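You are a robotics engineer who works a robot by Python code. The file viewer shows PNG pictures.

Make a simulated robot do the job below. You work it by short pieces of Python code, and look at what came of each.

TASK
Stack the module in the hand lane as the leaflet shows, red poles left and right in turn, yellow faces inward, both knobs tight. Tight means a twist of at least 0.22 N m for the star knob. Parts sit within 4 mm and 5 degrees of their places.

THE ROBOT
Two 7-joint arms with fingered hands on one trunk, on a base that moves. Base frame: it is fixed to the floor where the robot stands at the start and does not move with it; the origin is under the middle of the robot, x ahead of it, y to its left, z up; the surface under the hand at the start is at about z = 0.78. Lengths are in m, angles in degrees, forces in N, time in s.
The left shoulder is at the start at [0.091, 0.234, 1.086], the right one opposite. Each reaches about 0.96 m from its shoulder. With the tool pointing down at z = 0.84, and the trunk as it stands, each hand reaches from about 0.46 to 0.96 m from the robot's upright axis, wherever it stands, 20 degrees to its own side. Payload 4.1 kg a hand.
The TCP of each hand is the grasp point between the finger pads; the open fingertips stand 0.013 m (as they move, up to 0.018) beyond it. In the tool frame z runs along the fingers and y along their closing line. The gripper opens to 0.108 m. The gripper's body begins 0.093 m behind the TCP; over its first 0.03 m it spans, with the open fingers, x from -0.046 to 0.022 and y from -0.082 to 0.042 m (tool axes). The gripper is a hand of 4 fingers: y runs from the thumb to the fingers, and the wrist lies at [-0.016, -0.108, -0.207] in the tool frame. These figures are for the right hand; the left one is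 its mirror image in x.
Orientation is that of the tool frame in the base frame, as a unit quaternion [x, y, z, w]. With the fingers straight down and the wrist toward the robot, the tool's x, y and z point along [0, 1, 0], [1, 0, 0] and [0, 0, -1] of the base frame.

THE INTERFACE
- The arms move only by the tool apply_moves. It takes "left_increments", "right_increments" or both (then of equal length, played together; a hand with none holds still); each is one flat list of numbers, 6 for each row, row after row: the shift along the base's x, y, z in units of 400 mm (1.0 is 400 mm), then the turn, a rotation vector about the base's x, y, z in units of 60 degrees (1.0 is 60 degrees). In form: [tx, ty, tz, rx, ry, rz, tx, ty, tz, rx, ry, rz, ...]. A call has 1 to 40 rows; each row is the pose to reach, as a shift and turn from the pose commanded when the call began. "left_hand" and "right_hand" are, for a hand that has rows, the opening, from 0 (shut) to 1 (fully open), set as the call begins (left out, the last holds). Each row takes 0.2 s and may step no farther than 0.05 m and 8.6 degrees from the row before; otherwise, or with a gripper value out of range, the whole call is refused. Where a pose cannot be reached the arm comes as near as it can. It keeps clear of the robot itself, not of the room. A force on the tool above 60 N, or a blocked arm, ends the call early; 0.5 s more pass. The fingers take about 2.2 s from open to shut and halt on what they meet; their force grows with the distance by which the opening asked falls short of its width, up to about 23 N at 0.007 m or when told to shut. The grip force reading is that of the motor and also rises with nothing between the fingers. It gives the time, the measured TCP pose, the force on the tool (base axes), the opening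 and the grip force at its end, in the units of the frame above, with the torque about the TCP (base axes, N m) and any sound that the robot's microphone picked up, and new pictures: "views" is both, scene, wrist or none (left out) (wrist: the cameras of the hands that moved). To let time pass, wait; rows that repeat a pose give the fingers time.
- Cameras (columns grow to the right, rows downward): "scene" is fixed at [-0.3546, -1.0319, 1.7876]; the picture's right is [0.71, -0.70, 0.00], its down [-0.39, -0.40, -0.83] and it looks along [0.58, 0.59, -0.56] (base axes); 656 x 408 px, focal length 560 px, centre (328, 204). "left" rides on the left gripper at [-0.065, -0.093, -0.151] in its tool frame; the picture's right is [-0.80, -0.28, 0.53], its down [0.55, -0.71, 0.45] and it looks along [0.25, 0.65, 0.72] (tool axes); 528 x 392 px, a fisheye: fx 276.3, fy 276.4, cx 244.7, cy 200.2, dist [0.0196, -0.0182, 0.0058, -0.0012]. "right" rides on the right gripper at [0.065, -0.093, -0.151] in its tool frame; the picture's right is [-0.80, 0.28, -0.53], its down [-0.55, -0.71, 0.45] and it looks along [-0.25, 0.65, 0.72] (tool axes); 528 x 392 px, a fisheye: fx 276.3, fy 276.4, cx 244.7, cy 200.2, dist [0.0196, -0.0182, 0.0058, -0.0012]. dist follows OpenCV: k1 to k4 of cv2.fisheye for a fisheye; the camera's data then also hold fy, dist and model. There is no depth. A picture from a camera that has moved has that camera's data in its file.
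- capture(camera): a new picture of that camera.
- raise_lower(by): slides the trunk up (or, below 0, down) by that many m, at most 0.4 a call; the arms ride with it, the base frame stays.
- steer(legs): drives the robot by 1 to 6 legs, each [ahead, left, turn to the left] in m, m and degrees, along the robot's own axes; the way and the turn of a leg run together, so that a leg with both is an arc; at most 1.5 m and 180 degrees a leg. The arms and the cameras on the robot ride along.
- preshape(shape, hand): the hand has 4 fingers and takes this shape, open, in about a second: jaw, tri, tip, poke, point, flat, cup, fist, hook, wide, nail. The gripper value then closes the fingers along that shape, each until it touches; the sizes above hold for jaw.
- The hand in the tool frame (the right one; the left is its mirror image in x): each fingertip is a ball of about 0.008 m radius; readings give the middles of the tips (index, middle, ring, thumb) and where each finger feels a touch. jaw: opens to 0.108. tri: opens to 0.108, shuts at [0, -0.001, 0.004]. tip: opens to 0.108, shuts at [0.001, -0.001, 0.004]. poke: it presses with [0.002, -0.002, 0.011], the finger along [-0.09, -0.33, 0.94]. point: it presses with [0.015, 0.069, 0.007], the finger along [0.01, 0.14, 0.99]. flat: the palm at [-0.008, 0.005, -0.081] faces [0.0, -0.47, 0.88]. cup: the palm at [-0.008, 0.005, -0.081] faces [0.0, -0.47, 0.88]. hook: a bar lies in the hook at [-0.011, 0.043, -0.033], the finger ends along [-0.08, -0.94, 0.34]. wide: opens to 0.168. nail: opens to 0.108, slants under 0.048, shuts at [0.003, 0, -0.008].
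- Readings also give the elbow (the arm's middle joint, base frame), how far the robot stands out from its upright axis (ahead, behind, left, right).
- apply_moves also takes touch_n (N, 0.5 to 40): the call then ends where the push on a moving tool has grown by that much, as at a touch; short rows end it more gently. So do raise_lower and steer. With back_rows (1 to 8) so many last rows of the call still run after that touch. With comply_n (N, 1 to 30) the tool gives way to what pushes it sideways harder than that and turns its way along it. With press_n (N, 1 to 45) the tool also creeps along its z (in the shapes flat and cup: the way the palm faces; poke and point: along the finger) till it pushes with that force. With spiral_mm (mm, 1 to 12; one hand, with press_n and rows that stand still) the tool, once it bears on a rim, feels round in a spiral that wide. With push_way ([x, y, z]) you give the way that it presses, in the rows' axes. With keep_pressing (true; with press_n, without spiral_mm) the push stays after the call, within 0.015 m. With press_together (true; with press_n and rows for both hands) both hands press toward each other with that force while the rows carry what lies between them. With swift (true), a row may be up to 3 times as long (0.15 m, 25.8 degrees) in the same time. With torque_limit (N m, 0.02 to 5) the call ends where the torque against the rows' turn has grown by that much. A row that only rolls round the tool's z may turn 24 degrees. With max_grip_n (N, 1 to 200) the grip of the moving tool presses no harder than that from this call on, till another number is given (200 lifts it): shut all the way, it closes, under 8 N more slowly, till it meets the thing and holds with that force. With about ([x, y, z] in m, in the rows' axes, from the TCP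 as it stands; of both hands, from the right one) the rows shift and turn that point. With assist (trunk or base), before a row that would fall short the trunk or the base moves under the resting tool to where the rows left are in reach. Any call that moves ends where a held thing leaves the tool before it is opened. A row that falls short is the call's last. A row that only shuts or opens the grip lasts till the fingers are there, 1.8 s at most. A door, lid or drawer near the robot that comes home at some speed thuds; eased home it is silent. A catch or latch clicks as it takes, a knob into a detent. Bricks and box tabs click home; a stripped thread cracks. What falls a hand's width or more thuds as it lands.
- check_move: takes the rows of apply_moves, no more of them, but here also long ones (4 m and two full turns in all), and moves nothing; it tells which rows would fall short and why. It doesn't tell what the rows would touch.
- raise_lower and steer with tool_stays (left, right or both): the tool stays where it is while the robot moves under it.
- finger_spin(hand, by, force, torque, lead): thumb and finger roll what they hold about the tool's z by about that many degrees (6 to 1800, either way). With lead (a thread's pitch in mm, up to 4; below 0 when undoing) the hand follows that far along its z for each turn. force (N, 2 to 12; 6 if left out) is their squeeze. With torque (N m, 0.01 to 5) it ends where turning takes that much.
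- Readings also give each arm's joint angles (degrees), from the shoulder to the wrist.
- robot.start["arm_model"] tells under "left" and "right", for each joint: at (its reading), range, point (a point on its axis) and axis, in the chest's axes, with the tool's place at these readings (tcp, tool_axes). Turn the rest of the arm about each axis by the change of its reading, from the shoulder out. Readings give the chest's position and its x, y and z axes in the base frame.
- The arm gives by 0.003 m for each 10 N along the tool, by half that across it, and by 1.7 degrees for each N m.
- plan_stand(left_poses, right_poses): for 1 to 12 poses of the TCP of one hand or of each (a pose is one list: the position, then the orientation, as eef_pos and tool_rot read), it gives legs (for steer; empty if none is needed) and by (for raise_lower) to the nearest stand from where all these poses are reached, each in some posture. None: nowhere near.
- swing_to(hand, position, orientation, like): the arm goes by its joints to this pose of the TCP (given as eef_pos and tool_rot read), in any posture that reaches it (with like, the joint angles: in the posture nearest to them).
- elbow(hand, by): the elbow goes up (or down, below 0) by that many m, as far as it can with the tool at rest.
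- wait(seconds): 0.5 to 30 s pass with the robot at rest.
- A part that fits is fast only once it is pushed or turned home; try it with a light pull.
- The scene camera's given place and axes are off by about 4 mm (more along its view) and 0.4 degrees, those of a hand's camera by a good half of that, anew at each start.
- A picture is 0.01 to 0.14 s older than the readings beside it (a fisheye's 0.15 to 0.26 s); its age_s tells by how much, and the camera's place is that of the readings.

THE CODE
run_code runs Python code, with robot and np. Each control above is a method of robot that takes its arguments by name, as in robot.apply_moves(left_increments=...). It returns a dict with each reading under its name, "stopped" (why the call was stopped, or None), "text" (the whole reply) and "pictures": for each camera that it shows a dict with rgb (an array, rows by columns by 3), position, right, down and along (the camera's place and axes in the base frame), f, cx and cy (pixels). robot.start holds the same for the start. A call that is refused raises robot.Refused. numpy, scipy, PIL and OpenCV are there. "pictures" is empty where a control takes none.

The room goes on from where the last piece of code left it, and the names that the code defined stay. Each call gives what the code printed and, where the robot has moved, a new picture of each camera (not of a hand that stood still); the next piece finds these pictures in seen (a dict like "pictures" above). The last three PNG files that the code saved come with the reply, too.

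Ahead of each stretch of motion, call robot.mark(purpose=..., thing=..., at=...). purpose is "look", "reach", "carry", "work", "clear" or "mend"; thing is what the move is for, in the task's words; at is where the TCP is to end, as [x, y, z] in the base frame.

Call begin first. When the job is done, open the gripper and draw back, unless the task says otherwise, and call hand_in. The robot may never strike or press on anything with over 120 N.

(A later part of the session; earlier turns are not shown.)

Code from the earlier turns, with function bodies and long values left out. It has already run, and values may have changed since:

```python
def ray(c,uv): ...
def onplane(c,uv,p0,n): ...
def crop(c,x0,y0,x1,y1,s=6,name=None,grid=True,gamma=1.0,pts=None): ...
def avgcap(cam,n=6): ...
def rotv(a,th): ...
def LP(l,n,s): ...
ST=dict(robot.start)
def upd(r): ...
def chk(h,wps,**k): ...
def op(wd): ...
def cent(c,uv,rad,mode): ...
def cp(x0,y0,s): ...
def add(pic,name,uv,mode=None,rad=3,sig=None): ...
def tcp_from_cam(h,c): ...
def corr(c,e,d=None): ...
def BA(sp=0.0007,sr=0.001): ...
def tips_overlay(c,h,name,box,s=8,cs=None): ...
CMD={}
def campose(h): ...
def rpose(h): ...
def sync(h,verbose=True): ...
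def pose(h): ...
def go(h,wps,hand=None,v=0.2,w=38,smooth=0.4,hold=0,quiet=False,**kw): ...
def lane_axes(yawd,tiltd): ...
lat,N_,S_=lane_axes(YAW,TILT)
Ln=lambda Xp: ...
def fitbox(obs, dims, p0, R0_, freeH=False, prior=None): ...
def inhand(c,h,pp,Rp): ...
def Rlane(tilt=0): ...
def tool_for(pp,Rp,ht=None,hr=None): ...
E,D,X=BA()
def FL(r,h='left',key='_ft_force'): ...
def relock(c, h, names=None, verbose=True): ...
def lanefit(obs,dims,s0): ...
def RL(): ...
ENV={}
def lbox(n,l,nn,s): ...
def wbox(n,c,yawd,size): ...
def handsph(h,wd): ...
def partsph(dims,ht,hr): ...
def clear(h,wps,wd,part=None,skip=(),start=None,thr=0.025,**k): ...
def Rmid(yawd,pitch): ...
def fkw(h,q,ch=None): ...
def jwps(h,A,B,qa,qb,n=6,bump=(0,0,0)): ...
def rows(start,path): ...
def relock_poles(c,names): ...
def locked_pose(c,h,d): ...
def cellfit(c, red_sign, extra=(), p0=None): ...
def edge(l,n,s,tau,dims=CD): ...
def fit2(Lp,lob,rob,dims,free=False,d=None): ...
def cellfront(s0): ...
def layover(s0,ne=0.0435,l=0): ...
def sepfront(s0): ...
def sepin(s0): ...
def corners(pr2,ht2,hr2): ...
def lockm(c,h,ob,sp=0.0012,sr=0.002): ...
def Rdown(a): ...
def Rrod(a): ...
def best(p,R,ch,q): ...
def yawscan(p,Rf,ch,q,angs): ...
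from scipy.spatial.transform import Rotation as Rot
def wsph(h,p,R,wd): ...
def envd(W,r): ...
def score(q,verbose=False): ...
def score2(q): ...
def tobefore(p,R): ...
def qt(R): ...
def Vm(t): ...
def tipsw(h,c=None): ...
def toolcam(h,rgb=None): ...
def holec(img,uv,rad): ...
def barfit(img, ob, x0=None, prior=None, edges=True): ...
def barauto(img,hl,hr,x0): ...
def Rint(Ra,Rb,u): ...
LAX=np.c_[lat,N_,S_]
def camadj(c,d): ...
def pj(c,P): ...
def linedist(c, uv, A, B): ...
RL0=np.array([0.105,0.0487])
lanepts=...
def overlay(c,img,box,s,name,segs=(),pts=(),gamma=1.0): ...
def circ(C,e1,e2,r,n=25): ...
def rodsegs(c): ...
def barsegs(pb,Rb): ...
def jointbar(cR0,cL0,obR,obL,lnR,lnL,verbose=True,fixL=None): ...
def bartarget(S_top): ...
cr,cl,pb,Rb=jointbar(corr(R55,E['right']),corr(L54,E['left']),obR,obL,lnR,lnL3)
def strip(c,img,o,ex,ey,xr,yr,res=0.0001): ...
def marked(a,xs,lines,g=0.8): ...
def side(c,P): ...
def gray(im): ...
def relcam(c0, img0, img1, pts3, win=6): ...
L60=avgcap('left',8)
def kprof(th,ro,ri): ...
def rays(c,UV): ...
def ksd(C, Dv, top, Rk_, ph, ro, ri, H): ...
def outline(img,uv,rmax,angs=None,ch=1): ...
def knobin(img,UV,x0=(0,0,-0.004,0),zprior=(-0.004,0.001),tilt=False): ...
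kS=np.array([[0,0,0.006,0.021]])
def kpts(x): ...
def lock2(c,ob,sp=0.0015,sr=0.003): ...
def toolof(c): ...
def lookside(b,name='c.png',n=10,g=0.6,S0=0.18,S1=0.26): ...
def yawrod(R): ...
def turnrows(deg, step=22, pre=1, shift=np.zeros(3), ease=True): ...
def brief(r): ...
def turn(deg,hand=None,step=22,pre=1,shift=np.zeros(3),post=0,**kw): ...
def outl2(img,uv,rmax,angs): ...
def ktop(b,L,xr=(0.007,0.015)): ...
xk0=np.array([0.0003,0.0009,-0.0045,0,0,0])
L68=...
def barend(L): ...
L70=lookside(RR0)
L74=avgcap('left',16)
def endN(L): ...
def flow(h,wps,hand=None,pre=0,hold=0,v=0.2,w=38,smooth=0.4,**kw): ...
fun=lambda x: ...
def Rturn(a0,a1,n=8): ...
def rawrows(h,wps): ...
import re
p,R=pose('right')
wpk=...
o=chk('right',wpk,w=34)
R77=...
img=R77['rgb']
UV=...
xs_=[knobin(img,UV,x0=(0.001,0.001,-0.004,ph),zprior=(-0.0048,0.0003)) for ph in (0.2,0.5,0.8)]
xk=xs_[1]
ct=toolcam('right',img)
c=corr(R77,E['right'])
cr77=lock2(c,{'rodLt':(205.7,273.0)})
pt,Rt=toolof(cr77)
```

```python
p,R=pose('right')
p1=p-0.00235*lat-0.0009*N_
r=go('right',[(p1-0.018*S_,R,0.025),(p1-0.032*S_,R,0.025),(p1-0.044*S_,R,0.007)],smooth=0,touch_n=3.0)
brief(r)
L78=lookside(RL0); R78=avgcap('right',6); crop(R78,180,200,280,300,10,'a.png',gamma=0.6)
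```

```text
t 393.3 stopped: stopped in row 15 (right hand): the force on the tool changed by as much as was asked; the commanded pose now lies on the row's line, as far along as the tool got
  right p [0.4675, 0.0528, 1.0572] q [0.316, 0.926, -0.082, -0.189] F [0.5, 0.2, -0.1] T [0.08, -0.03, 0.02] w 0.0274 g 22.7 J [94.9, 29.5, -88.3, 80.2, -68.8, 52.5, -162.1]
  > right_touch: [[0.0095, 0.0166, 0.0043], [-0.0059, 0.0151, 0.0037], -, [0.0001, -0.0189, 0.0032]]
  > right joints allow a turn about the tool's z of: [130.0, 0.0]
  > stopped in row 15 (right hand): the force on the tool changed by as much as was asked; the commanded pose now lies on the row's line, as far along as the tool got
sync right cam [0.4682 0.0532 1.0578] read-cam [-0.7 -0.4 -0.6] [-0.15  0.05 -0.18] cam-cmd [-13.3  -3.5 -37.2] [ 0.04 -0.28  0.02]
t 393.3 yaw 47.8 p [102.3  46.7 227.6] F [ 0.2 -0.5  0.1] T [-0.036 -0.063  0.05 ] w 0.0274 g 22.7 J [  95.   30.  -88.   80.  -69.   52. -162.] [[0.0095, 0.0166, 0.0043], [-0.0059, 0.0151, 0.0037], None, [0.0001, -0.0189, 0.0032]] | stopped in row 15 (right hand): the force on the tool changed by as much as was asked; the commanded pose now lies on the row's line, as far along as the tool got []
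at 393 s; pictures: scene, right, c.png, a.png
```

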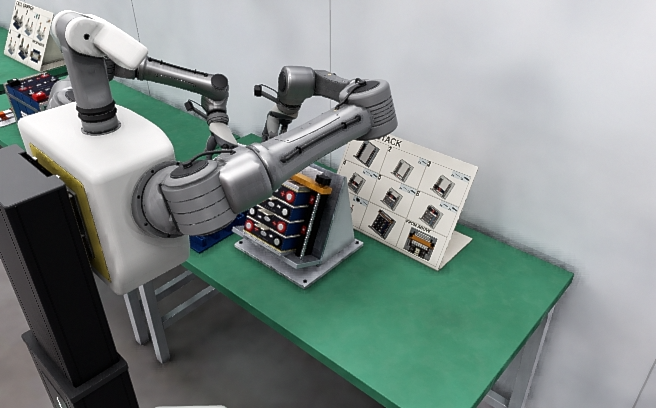

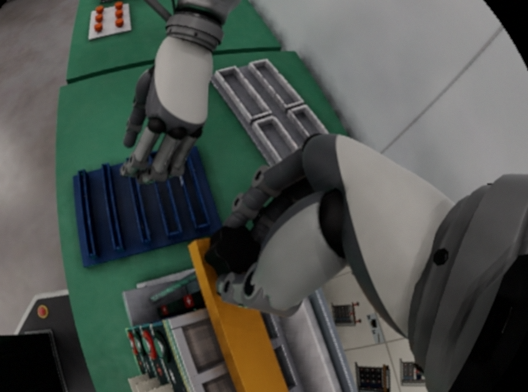

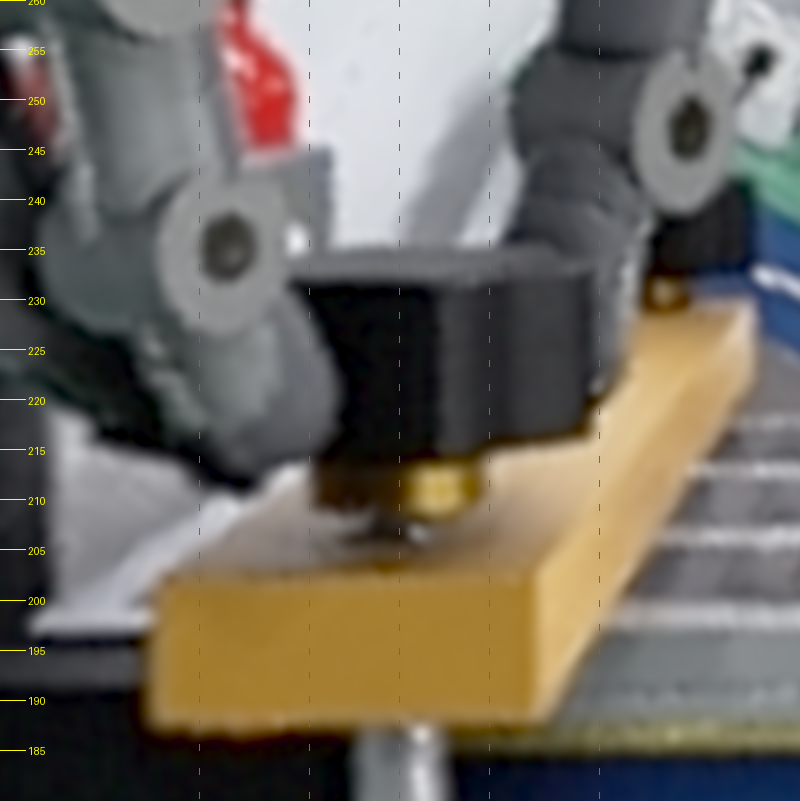

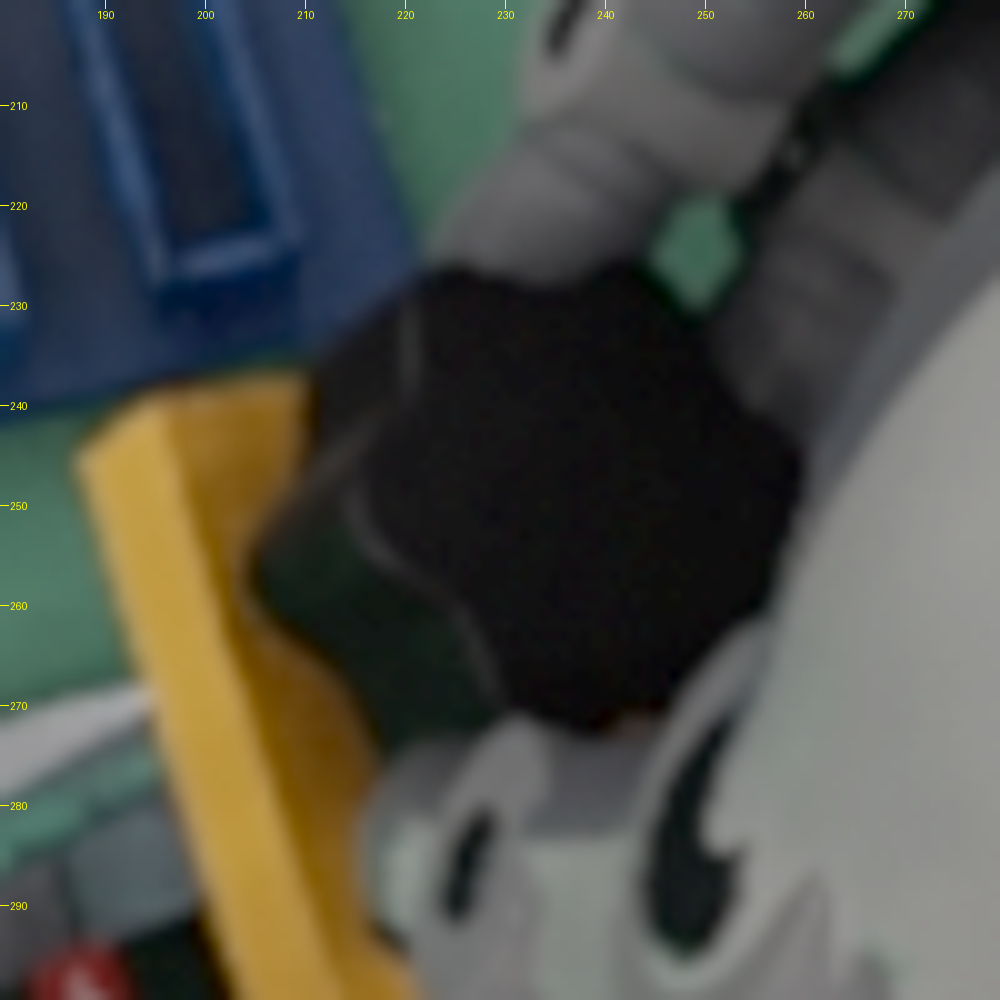

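```python
robot.mark(purpose='work',thing='star knob',at=[float(x) for x in LP(0.105,0.049,0.222)])
def ktopL(L):
    # near top edge of the star is unreliable; use the far top edge against the wall
    a,xs,ys=strip(cl,L['rgb'],LP(*RL0,0),N_,S_,(-0.004,0.002),(0.22,0.242),res=0.0001); v=a.mean(2).mean(1)
    gr=-np.gradient(v); w=np.clip(gr-0.6*gr.max(),0,None); return round(w@ys/w.sum()*1e3,2)
print(ktopL(L78))
off=0.0004*lat+0.0018*N_
p,R=pose('right'); deg=126; n=15
inc=[float(v) for u in np.linspace(0,1,n+1)[1:] for v in list(-S_*(0.0003+0.0005*u)/0.4)+list(-S_*deg*u/60)]
r=robot.apply_moves(right_increments=inc,about=[float(x) for x in off],torque_limit=0.12); upd(r); brief(r)
if r['stopped']: sync('right')
else:
    Q=rotv(-S_,np.radians(deg)); CMD['right']=(p+off-Q@off-0.0008*S_,Q@R)
    r=turn(-130,hand=op(0.048),shift=Q@off)
L79=lookside(RL0); print(ktopL(L79),barend(L79))
R79=avgcap('right',4)
overlay(toolcam('right'),R79['rgb'],(190,205,280,295),10,'a.png',[circ(xk0[:3]+[0,0,z],np.array([1.,0,0]),np.array([0,1.,0]),0.0193,60) for z in (0,0.016)],gamma=0.5)
```

```text
235.56
t 396.9 yaw -77.7 p [103.4  52.8 227.1] F [-0.1  1.8 -1. ] T [-0.028  0.041  0.037] w 0.0269 g 22.9 J [ 112.   -3. -114.   42.  -56.  109.  -59.] [[0.0083, 0.0173, 0.0042], [-0.0064, 0.0144, 0.0043], None, [0.0, -0.0194, 0.0026]] | None []
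t 398.9 yaw 52.3 p [103.7  51.4 226.6] F [-0.8  0.5 -0.8] T [-0.026  0.048 -0.021] w 0.048 g 0.0 J [  90.   29.  -80.   79.  -73.   58. -166.] None | None []
234.86 210.74
at 399 s; pictures: scene, right, c.png, a.png
```

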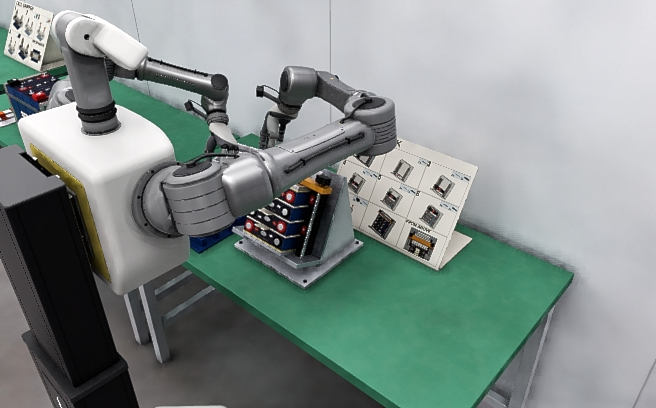

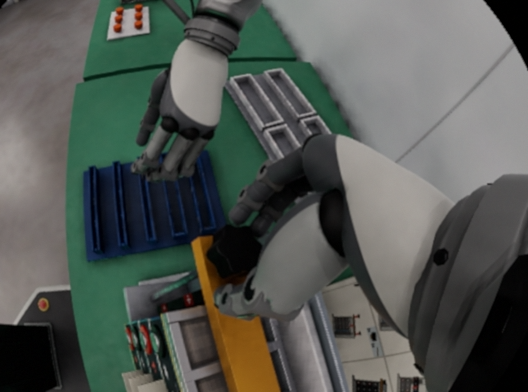

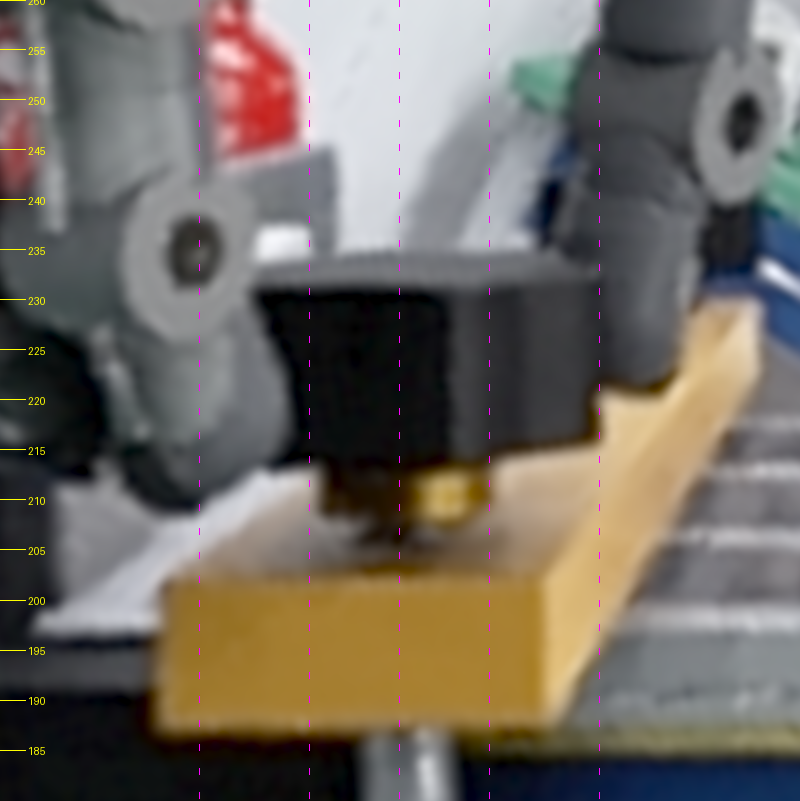

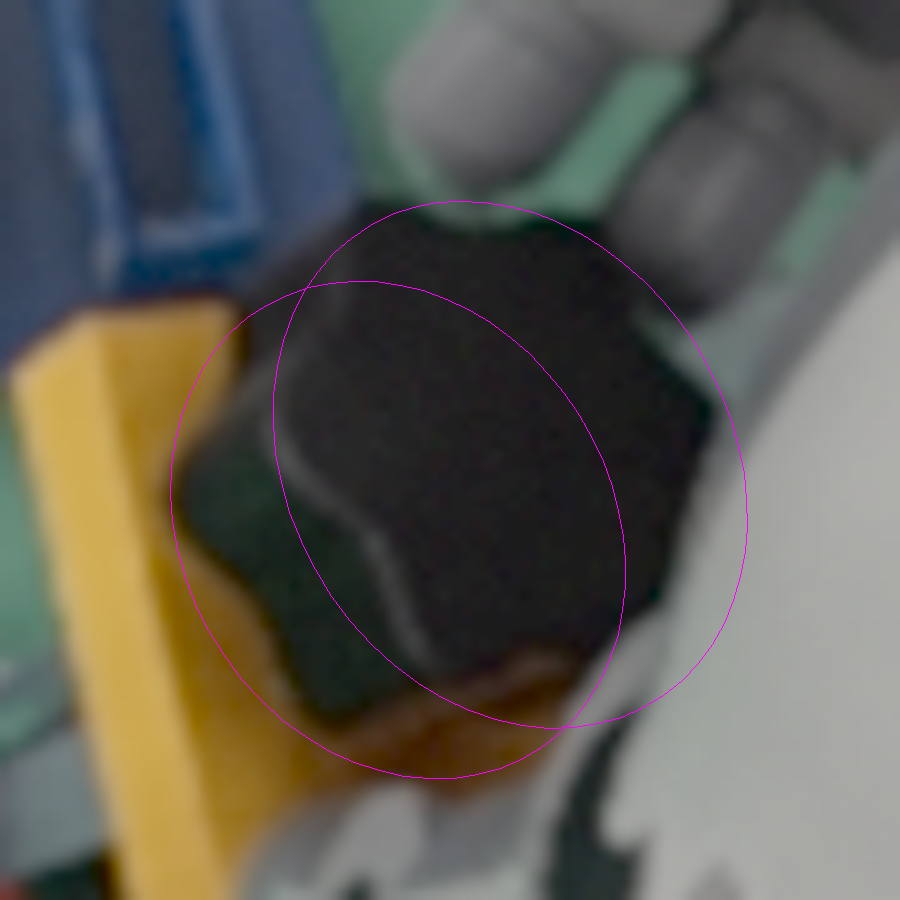

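```python
def barbot(L):
    a,xs,ys=strip(cl,L['rgb'],LP(0.125,RL0[1],0),N_,S_,(-0.015,-0.003),(0.183,0.198),res=0.0001); v=a[...,0].mean(1)
    gr=-np.gradient(v); w=np.clip(gr-0.5*gr.max(),0,None); return round(w@ys/w.sum()*1e3,2)
print([barbot(L) for L in (L60,L68,L70,L74,L78,L79)])
sh=0.0011*lat-0.0012*N_
for i in range(6):
    r=turn(130,hand=0,torque_limit=0.12,shift=sh); sh=np.zeros(3)
    if r['stopped']: break
    r=turn(-130,hand=op(0.048),shift=-0.00048*S_)
    L=avgcap('left',5); print('  knob',ktopL(L),'bar underside',barbot(L))
L80=lookside(RL0)
```

```text
[np.float64(190.65), np.float64(190.38), np.float64(191.06), np.float64(192.28), np.float64(192.57), np.float64(192.39)]
t 400.8 yaw -77.9 p [104.8  49.7 226. ] F [ 0.2  5.  -2.6] T [0.035 0.073 0.022] w 0.026 g 22.6 J [ 110.   -3. -109.   40.  -61.  111.  -58.] [[0.0078, 0.0167, 0.0035], [-0.0094, 0.0159, 0.0042], None, [-0.001, -0.0191, 0.0036]] | None []
t 404.6 yaw 52.0 p [104.9  49.4 228. ] F [0.1 0.3 0.1] T [-0.05   0.008  0.008] w 0.0482 g 0.1 J [  90.   29.  -81.   79.  -72.   57. -166.] None | None []
  knob 234.62 bar underside 192.41
t 407.5 yaw -78.1 p [104.8  50.7 227.1] F [-3.8  3.  -1.1] T [0.004 0.078 0.053] w 0.027 g 23.2 J [ 111.   -3. -110.   40.  -59.  111.  -59.] [[0.0071, 0.0173, 0.0039], [-0.0087, 0.0158, 0.0043], None, [-0.0019, -0.0192, 0.003]] | None []
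t 411.5 yaw 51.9 p [104.6  46.9 226.9] F [-0.1  0.1  0. ] T [ 0.012  0.009 -0.026] w 0.0484 g 0.0 J [  90.   29.  -81.   79.  -72.   57. -166.] None | None []
  knob 234.24 bar underside 192.6
t 414.0 yaw -77.9 p [104.8  51.8 225.4] F [-2.6 12.9 -2. ] T [0.021 0.036 0.061] w 0.0282 g 22.8 J [ 110.   -3. -110.   40.  -60.  111.  -59.] [[0.0079, 0.0177, 0.0042], [-0.0071, 0.0159, 0.0042], None, [-0.0003, -0.0187, 0.0036]] | None []
t 417.4 yaw 52.2 p [105.   50.4 227.2] F [0.1 0.7 0.1] T [-0.018  0.024  0.   ] w 0.0481 g 0.0 J [  90.   29.  -81.   79.  -72.   57. -166.] None | None []
  knob 233.66 bar underside 192.48
t 420.0 yaw -78.1 p [104.3  52.2 225.9] F [-1.6  9.  -0.3] T [0.051 0.026 0.043] w 0.0263 g 23.0 J [ 111.   -3. -110.   40.  -60.  111.  -59.] [[0.0079, 0.017, 0.0041], [-0.0072, 0.0161, 0.0037], None, [0.0003, -0.0177, 0.0029]] | None []
t 423.5 yaw 52.2 p [103.6  48.8 225.9] F [0.3 0.2 0.2] T [-0.008  0.031  0.019] w 0.0497 g 0.1 J [  90.   29.  -81.   79.  -73.   57. -166.] None | None []
  knob 232.68 bar underside 192.35
t 426.4 yaw -77.9 p [103.4  51.8 224.8] F [-4.2  9.9 -1.1] T [0.022 0.037 0.038] w 0.0263 g 23.0 J [ 110.   -3. -109.   40.  -60.  111.  -59.] [[0.0082, 0.017, 0.0044], [-0.0098, 0.0151, 0.0043], None, [-0.0004, -0.0199, 0.0026]] | None []
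t 429.9 yaw 52.1 p [105.3  49.3 225.2] F [ 1.  -0.6 -0.1] T [-0.028  0.016 -0.018] w 0.0481 g 0.0 J [  91.   29.  -82.   80.  -72.   57. -166.] None | None []
  knob 232.16 bar underside 192.84
t 432.4 yaw -78.2 p [103.9  51.2 223.7] F [-3.6  8.2 -4.1] T [0.001 0.021 0.023] w 0.0263 g 23.4 J [ 111.   -2. -110.   40.  -59.  111.  -59.] [[0.0068, 0.0186, 0.0053], [-0.0075, 0.0153, 0.004], None, [-0.0015, -0.0197, 0.0024]] | None []
t 436.3 yaw 52.1 p [104.6  49.6 224.6] F [ 0.5  0.3 -0.6] T [-0.03   0.002 -0.001] w 0.0485 g 0.0 J [  90.   29.  -81.   80.  -73.   57. -166.] None | None []
  knob 230.7 bar underside 192.55
at 436 s; pictures: scene, c.png
```

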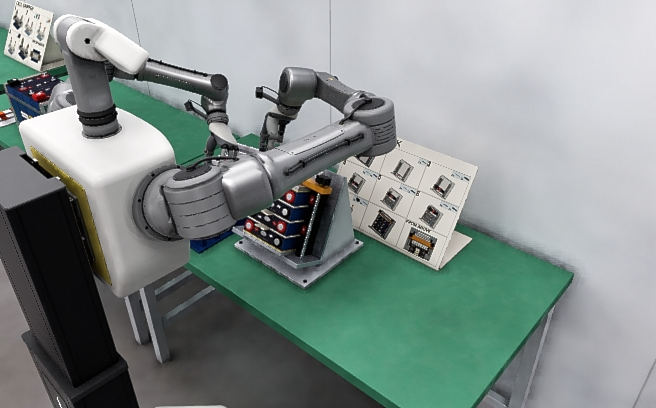

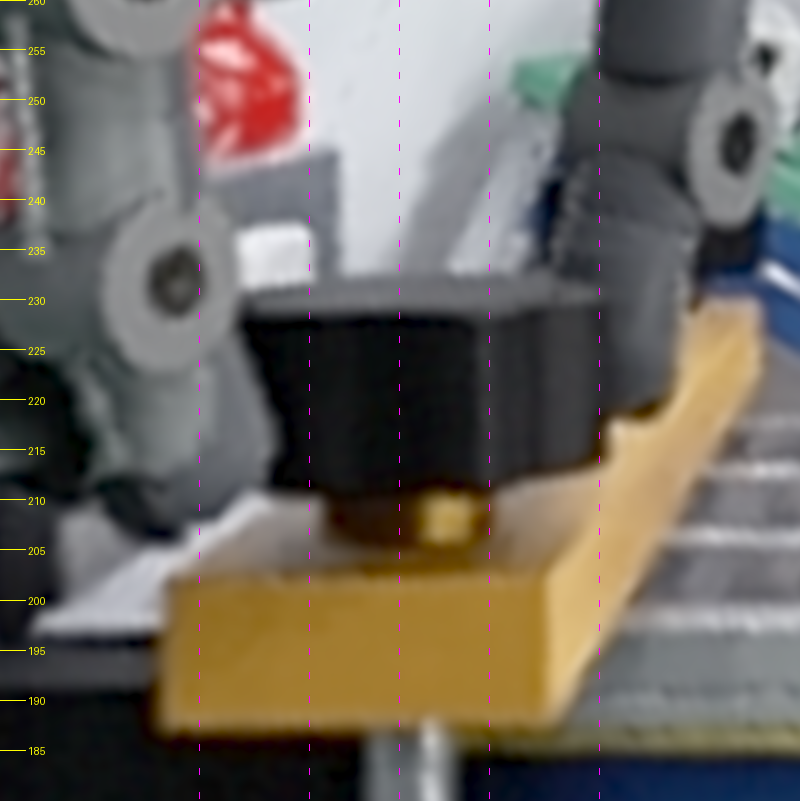

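```python
sh=-0.0003*lat+0.0008*N_
for i in range(3):
    r=turn(130,hand=0,torque_limit=0.12,shift=sh); sh=np.zeros(3)
    L=avgcap('left',5); print('  end of stroke: bar underside',barbot(L))
    if r['stopped']: break
    r=turn(-130,hand=op(0.048),shift=-0.00045*S_)
    L=avgcap('left',5); print('  knob',ktopL(L),'bar underside',barbot(L))
L81=lookside(RL0)
```

```text
t 439.2 yaw -78.1 p [104.1  51.8 225.3] F [ 1.8  5.  -2.9] T [0.063 0.04  0.004] w 0.0269 g 23.4 J [ 111.   -2. -110.   41.  -59.  111.  -59.] [[0.0076, 0.0172, 0.0038], [-0.0067, 0.0166, 0.0039], None, [-0.0016, -0.0189, 0.0033]] | None []
  end of stroke: bar underside 192.89
t 443.5 yaw 52.3 p [104.3  50.5 224.7] F [-0.6  0.2  0.1] T [-0.029  0.007 -0.014] w 0.0482 g 0.2 J [  90.   29.  -81.   80.  -72.   57. -166.] None | None []
  knob 230.52 bar underside 192.35
t 446.3 yaw -78.3 p [103.9  51.  224.6] F [-0.8  5.8 -1.4] T [-0.011  0.008  0.04 ] w 0.0279 g 23.4 J [ 111.   -2. -110.   40.  -60.  112.  -59.] [[0.0083, 0.0167, 0.0041], [-0.0082, 0.0159, 0.0037], None, [-0.0003, -0.0189, 0.0033]] | None []
  end of stroke: bar underside 191.83
t 450.2 yaw 51.9 p [103.3  50.  224. ] F [0.7 0.4 0.1] T [-0.008  0.011 -0.027] w 0.0485 g 0.0 J [  90.   29.  -80.   80.  -73.   58. -165.] None | None []
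  knob 229.79 bar underside 191.33
t 452.9 yaw -77.8 p [103.6  51.6 223.1] F [-0.8  8.4 -2.7] T [0.031 0.035 0.061] w 0.0269 g 23.5 J [ 111.   -2. -109.   40.  -60.  112.  -59.] [[0.0089, 0.017, 0.004], [-0.0077, 0.0148, 0.0034], None, [-0.0014, -0.0191, 0.0029]] | None []
  end of stroke: bar underside 191.66
t 457.2 yaw 52.1 p [103.9  51.5 224.8] F [ 0.3 -0.2  0.9] T [-0.013 -0.024  0.043] w 0.0489 g 0.1 J [  91.   29.  -81.   80.  -72.   57. -165.] None | None []
  knob 230.33 bar underside 191.54
at 457 s; pictures: scene, c.png
```

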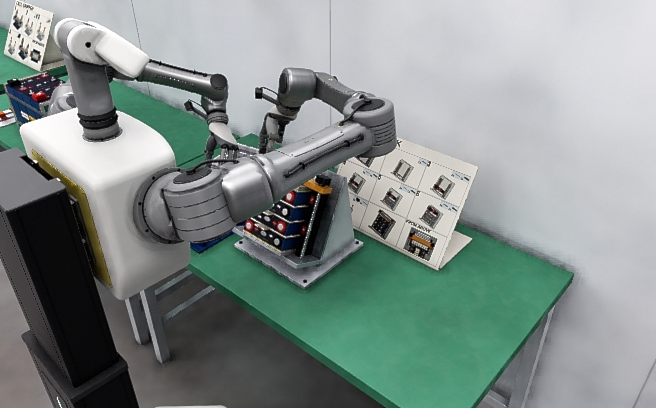

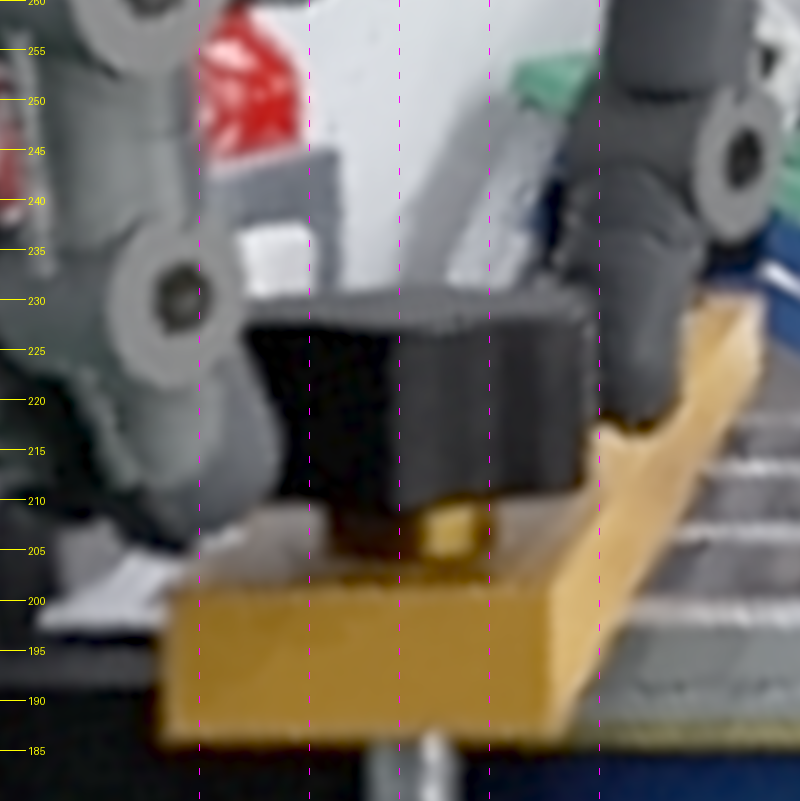

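```python
for i in range(4):
    r=turn(130,hand=0,torque_limit=0.12,step=19)
    L=avgcap('left',5); print('  end of stroke: bar underside',barbot(L))
    if r['stopped']: break
    r=turn(-130,hand=op(0.048),shift=-0.0004*S_)
    L=avgcap('left',5); print('  knob',ktopL(L),'bar underside',barbot(L))
L82=lookside(RL0); print(r['text'][-700:])
```

```text
t 459.9 yaw -78.1 p [104.2  50.  221.3] F [ 0.2  3.6 -1.4] T [ 0.018 -0.033  0.004] w 0.0283 g 23.5 J [ 111.   -2. -108.   41.  -61.  112.  -58.] [[0.0072, 0.0173, 0.0036], [-0.0076, 0.0161, 0.0031], None, [-0.0012, -0.0195, 0.0021]] | None []
  end of stroke: bar underside 191.49
t 462.9 yaw 52.1 p [104.   50.6 223.1] F [-1.  -0.2  0.3] T [ 0.009 -0.002  0.023] w 0.0476 g 0.0 J [  90.   29.  -80.   80.  -73.   58. -165.] None | None []
  knob 230.58 bar underside 191.21
t 465.9 yaw -60.0 p [107.4  46.7 222.3] F [10.  -7.2  2.5] T [-0.018 -0.005 -0.064] w 0.0265 g 23.3 J [ 113.    3. -106.   52.  -64.  100.  -68.] [[0.0064, 0.0144, 0.0045], [-0.0085, 0.0194, 0.0035], None, [-0.0023, -0.0178, 0.0032]] | stopped in row 8 (right hand): the torque grew by the amount asked; the commanded pose is now the measured one []
  end of stroke: bar underside 192.08
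-0.0266, -0.0047, -0.0713], [-0.0006, -0.0232, 0.0036]]
right_touch: [[0.0064, 0.0144, 0.0045], [-0.0085, 0.0194, 0.0035], -, [-0.0023, -0.0178, 0.0032]]
right_joint angles: [113.1, 3.3, -106.4, 52.5, -64.3, 100.3, -67.6]
right_elbow: [0.3631, -0.1587, 1.371]
right joints allow a turn about the tool's z of: [30.0, -110.0]
trunk travel left (down, up): [-0.755, 0.185]
robot x, y, heading: [-0.0686, -0.0998, 1.8]
stands out: [0.661, 0.289, 0.638, 0.314]
chest position: [-0.0614, -0.0928, 1.2476]
chest axes: [[0.9996, 0.0289, -0.0056], [-0.0289, 0.9996, -0.0034], [0.0055, 0.0035, 1.0]]
stopped in row 8 (right hand): the torque grew by the amount asked; the commanded pose is now the measured one
at 466 s; pictures: scene, right, c.png
```

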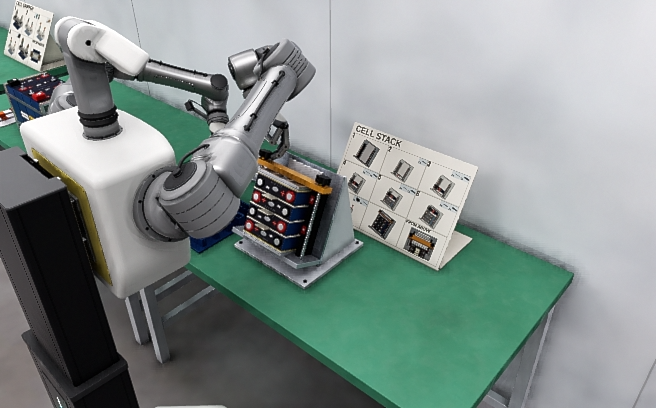

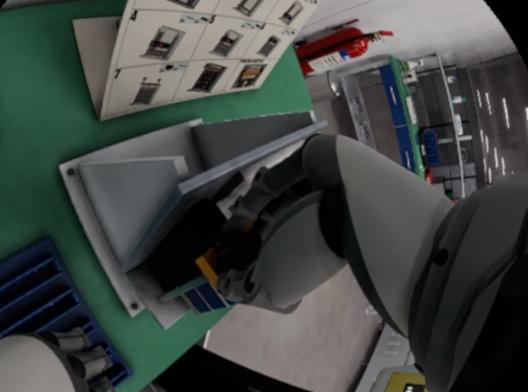

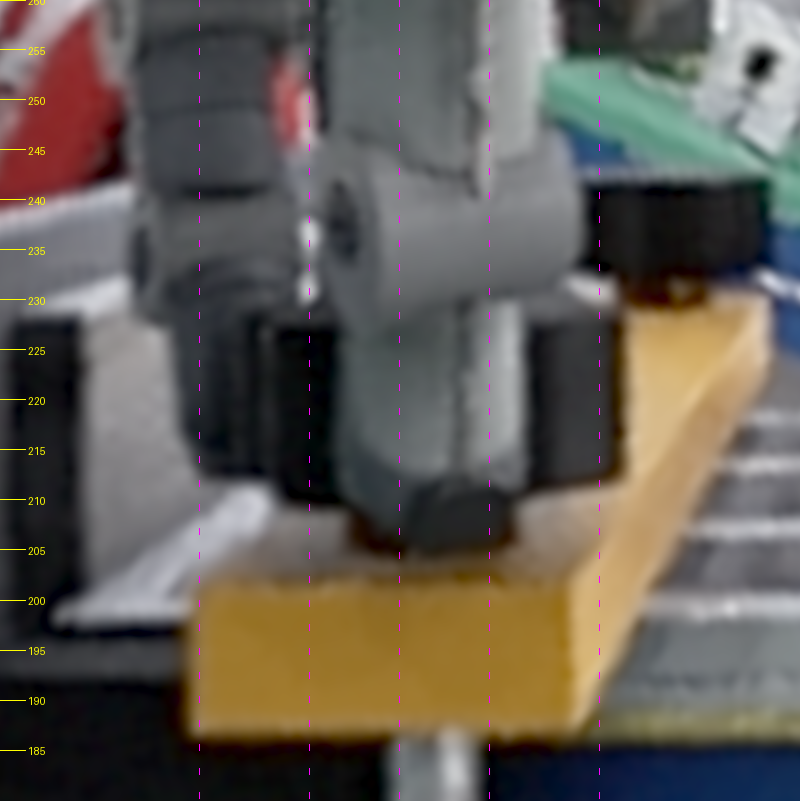

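```python
r=go('right',[],hand=op(0.05),hold=1,quiet=True); brief(r); sync('right')
pr=0.5*(Ln(np.array(r['right_eef_pos']))+Ln(pose('right')[0])); print(pr)
want=np.array([0.1042,0.0502,0.2225]); yaw=yawrod(pose('right')[1])
r=turn(-(52-yaw),shift=LAX@(want-pr))
L83=avgcap('left',12)
PL=[onplane(cl,uv,LP(l,0,0),lat) for uv,l in [((91,79.5),0.06),((69,99),0.125),((105,111),0.091),((207,88),0.074),((223,113),0.074),((237,138),0.074),((171,109),0.085),((190,135),0.085),((107,46),-0.125),((234,108),0.0),((222,87),0.0),((310,250),0.12),((160,285),0.28),((380,355),0.28)]]
cl83=relcam(cl,L60['rgb'],L83['rgb'],PL)
cl0=cl
def relockL(L):
    global cl
    cl=relcam(cl0,L60['rgb'],L['rgb'],PL); return cl
cl=cl0; print('flat',barbot(L60))
relockL(L83); print('now',barbot(L83))
L83=lookside(RL0)
R83=avgcap('right',4)
overlay(toolcam('right'),R83['rgb'],(190,205,280,295),10,'a.png',[circ(xk0[:3]+[0,0,z],np.array([1.,0,0]),np.array([0,1.,0]),0.0193,60) for z in (0,0.016)],gamma=0.5)
```

```text
t 468.9 yaw -60.4 p [108.6  45.7 223.1] F [0.5 0.5 0.7] T [-0.001 -0.013 -0.005] w 0.0507 g 0.0 J [ 113.    2. -107.   51.  -64.  101.  -68.] None | None []
sync right cam [0.4661 0.0594 1.0512] read-cam [-0.1 -0.4  1.5] [-0.19 -0.1  -0.13] cam-cmd [-0.6  1.4 -1.3] [-0.29 -0.1  -0.24]
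[0.1088 0.0454 0.2225]
t 470.8 yaw 51.9 p [100.4  54.3 222.6] F [-0.9 -0.  -0.7] T [ 0.012  0.031 -0.003] w 0.0507 g 0.0 J [  90.   30.  -81.   81.  -73.   58. -164.] None | None []
rel [-0.48  0.02 -0.19] [-0.09 -0.02  0.14] [-2.9 35.3  0.4  0.1  1.6 -0.1  0.1 -0.3 -0.2 -0.3 -0.1 -0.2  0.1 -0.1 -0.  -0.   0.2 -0.3 -0.2  0.5 -8.1  0.7  0.3 -0.1 -0.   0.2 -0.1  0.1]
flat 190.65
rel [-0.48  0.02 -0.19] [-0.09 -0.02  0.14] [-2.9 35.3  0.4  0.1  1.6 -0.1  0.1 -0.3 -0.2 -0.3 -0.1 -0.2  0.1 -0.1 -0.  -0.   0.2 -0.3 -0.2  0.5 -8.1  0.7  0.3 -0.1 -0.   0.2 -0.1  0.1]
now 190.43
at 471 s; pictures: scene, right, c.png, a.png
```

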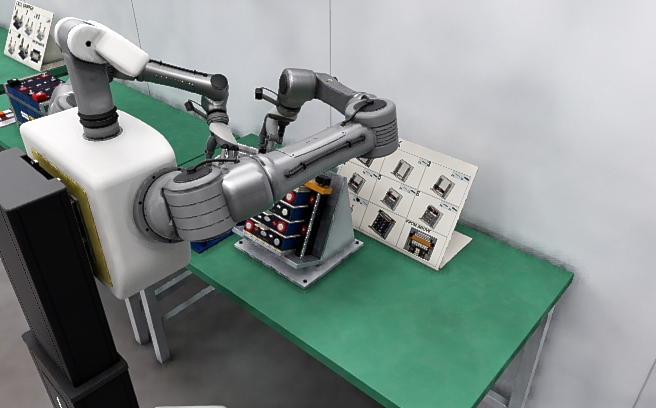

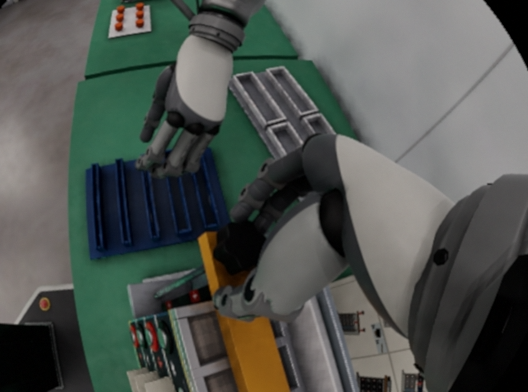

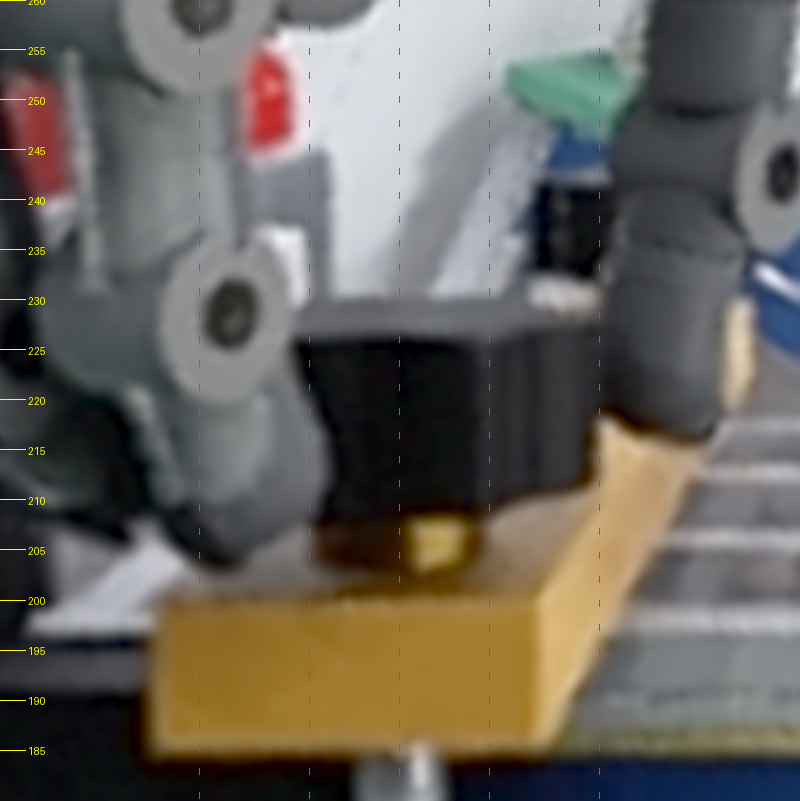

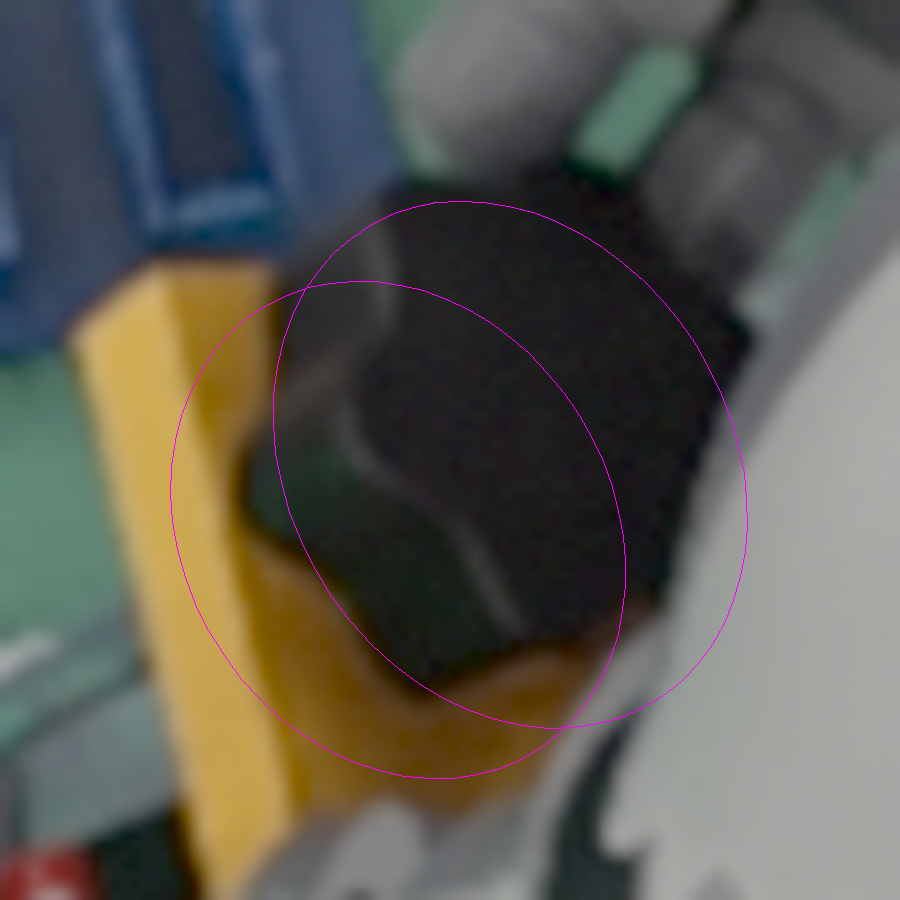

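```python
def torque_now(n=4):
    Ts=[];Fs=[]
    r=robot.wait(seconds=0.5); upd(r)
    return r
p,R=pose('right')
sh=0.0039*lat-0.0044*N_
inc=turnrows(90,5,1,sh)
r=robot.apply_moves(right_increments=[float(x) for x in list(sh/0.4)+[0,0,0]]); upd(r); CMD['right']=(p+sh,R); brief(r)
r=turn(90,hand=0,step=5,torque_limit=0.15)
print([l for l in r['text'].split('\n') if 'right' in l and ('tip' in l or 'mean' in l)])
```

```text
t 472.2 yaw 51.7 p [104.8  51.6 222.1] F [ 0.5  0.6 -0.4] T [-0.014 -0.049  0.011] w 0.0507 g 0.0 J [  90.   29.  -81.   80.  -73.   58. -165.] None | None []
t 474.9 yaw 35.9 p [104.5  51.1 222.1] F [1.1 0.4 1.4] T [-0.044 -0.039  0.028] w 0.0296 g 19.6 J [  96.   29.  -85.   82.  -78.   58. -144.] [[0.0069, 0.0179, 0.0052], [-0.0068, 0.0182, 0.0037], None, [-0.0018, -0.0166, 0.0036]] | stopped in row 6 (right hand): the torque grew by the amount asked; the commanded pose is now the measured one []
['right_fingertips: [[0.01, 0.0228, 0.004], [-0.0085, 0.0217, 0.0043], [-0.0266, -0.0051, -0.071], [-0.0019, -0.0223, 0.0031]]']
at 475 s; pictures: scene, right
```

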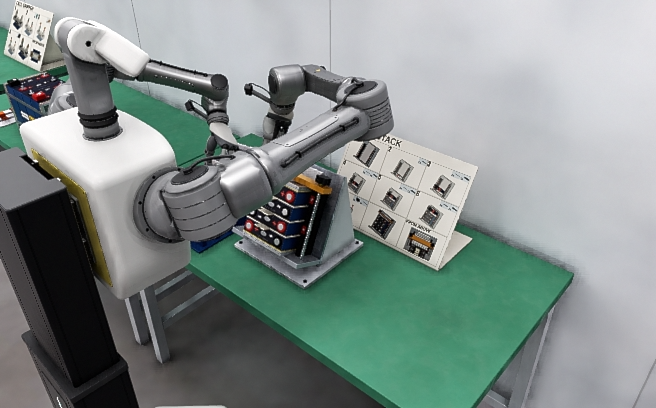

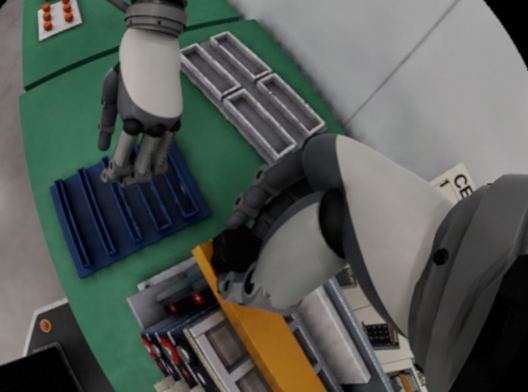

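```python
def TS(r): return float(np.array(r['right_ft_torque'])@S_)
for i in range(6):
    r=turn(6,pre=0,step=3,post=1,torque_limit=0.45)
    if r['stopped'] or TS(r)>0.30: break
print([l for l in r['text'].split('\n') if 'right' in l and ('tip' in l or 'mean' in l)])
```

```text
t 475.9 yaw 30.7 p [104.7  51.1 222.1] F [-1.   1.3  0.1] T [ 0.003 -0.03   0.451] w 0.0282 g 22.9 J [  98.   28.  -87.   82.  -79.   60. -137.] [[0.0083, 0.0184, 0.004], [-0.0082, 0.0171, 0.0052], None, [-0.0013, -0.0177, 0.0026]] | None []
['right_fingertips: [[0.0113, 0.0219, 0.0044], [-0.0099, 0.0222, 0.0041], [-0.0266, -0.0051, -0.071], [-0.0019, -0.0223, 0.0031]]']
at 476 s; pictures: scene, right
```

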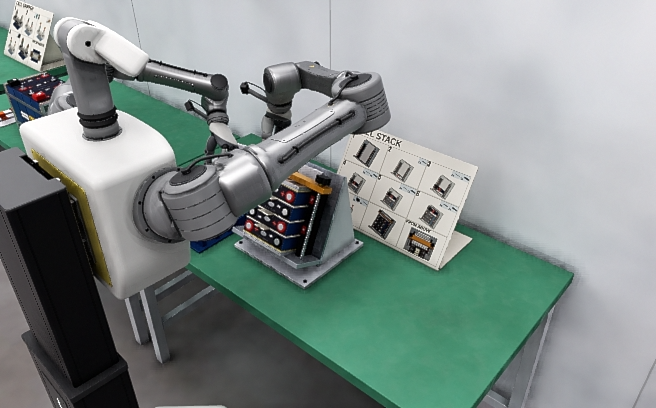

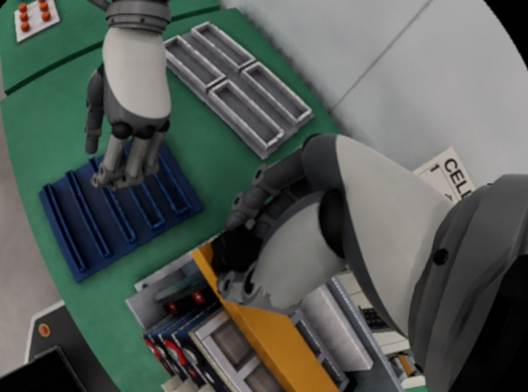

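```python
print([l for l in r['text'].split('\n') if not l.startswith(('left','right'))])
sync('right'); p,R=pose('right'); pl=0.5*(Ln(p)+Ln(np.array(ST['right_eef_pos']))); print(pl,yawrod(R))
Rt=Rrod(30); d=LAX@(np.array([-0.1052,0.0498,0.2222])-pl)
wp=[(p+0.03*S_,R,0.07),(p+0.5*d+0.04*S_,Rt),(p+d+0.034*S_,Rt),(p+d+0.022*S_,Rt,0.05)]
ENV['kL']=(LP(0.105,0.049,0.219),LAX,np.array([0.0135,0.0135,0.008])); ENV.pop('fK',None)
clear('right',wp,0.05,thr=0.02,v=0.16,smooth=0.3)
o=chk('right',wp,v=0.16,smooth=0.3)
robot.mark(purpose='reach',thing='star knob',at=[float(x) for x in p+d])
r=flow('right',wp,hand=op(0.05),pre=1,v=0.16,smooth=0.3,hold=1); brief(r)
R84=avgcap('right',6)
ctr=xk0[:3]+[0,0,0.021]
overlay(toolcam('right'),R84['rgb'],(180,215,270,305),10,'a.png',[circ(ctr+[0,0,z],np.array([1.,0,0]),np.array([0,1.,0]),0.0193,60) for z in (0,0.016)],gamma=0.5)
L84=avgcap('left',10); crop(L84,88,2,188,112,9,'c.png')
```

```text
['time_s: 475.9', 'trunk travel left (down, up): [-0.754, 0.186]', 'robot x, y, heading: [-0.0688, -0.1001, 1.7]', 'stands out: [0.651, 0.289, 0.636, 0.323]', 'chest position: [-0.0625, -0.0956, 1.2471]', 'chest axes: [[0.9996, 0.0281, -0.0044], [-0.0282, 0.9996, -0.0017], [0.0044, 0.0018, 1.0]]']
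sync right cam [0.4624 0.0537 1.0548] read-cam [-1.4  1.  -0.8] [-0.13  0.03 -0.01] cam-cmd [ 0.2 -1.3  0.7] [-0.3  -0.2   0.66]
[0.1041 0.0507 0.2227] 30.719580026338246
clear {'hand-back': (-2, 0.0), 'hand-rod1': (19, 0.0), 'hand-gusset': (13, 0.0), 'hand-bar': (10, 0.0), 'hand-kL': (5, 0.0), 'hand-kR': (12, 0.97)} rows 12
rows 12
every row is in reach
right fingertips at the last pose, as now bent (base frame): [[0.497, -0.133, 1.064], [0.508, -0.15, 1.059], [0.527, -0.177, 1.134], [0.47, -0.167, 1.078]]
t 479.9 stopped: None
  right p [0.4869, -0.1549, 1.0728] q [0.463, 0.861, -0.11, -0.177] F [0.1, -0.6, 0.7] T [0.02, -0.02, 0.03] w 0.051 g 0.0 J [91.1, 56.1, -85.0, 96.7, -76.6, 61.4, -151.3]
  > right joints allow a turn about the tool's z of: [170.0, -10.0]
t 479.9 yaw 29.0 p [-106.3   50.2  243.1] F [-0.6  0.2  0.7] T [-0.022 -0.005  0.035] w 0.051 g 0.0 J [  91.   56.  -85.   97.  -77.   61. -151.] None | None []
at 480 s; pictures: scene, right, a.png, c.png
```

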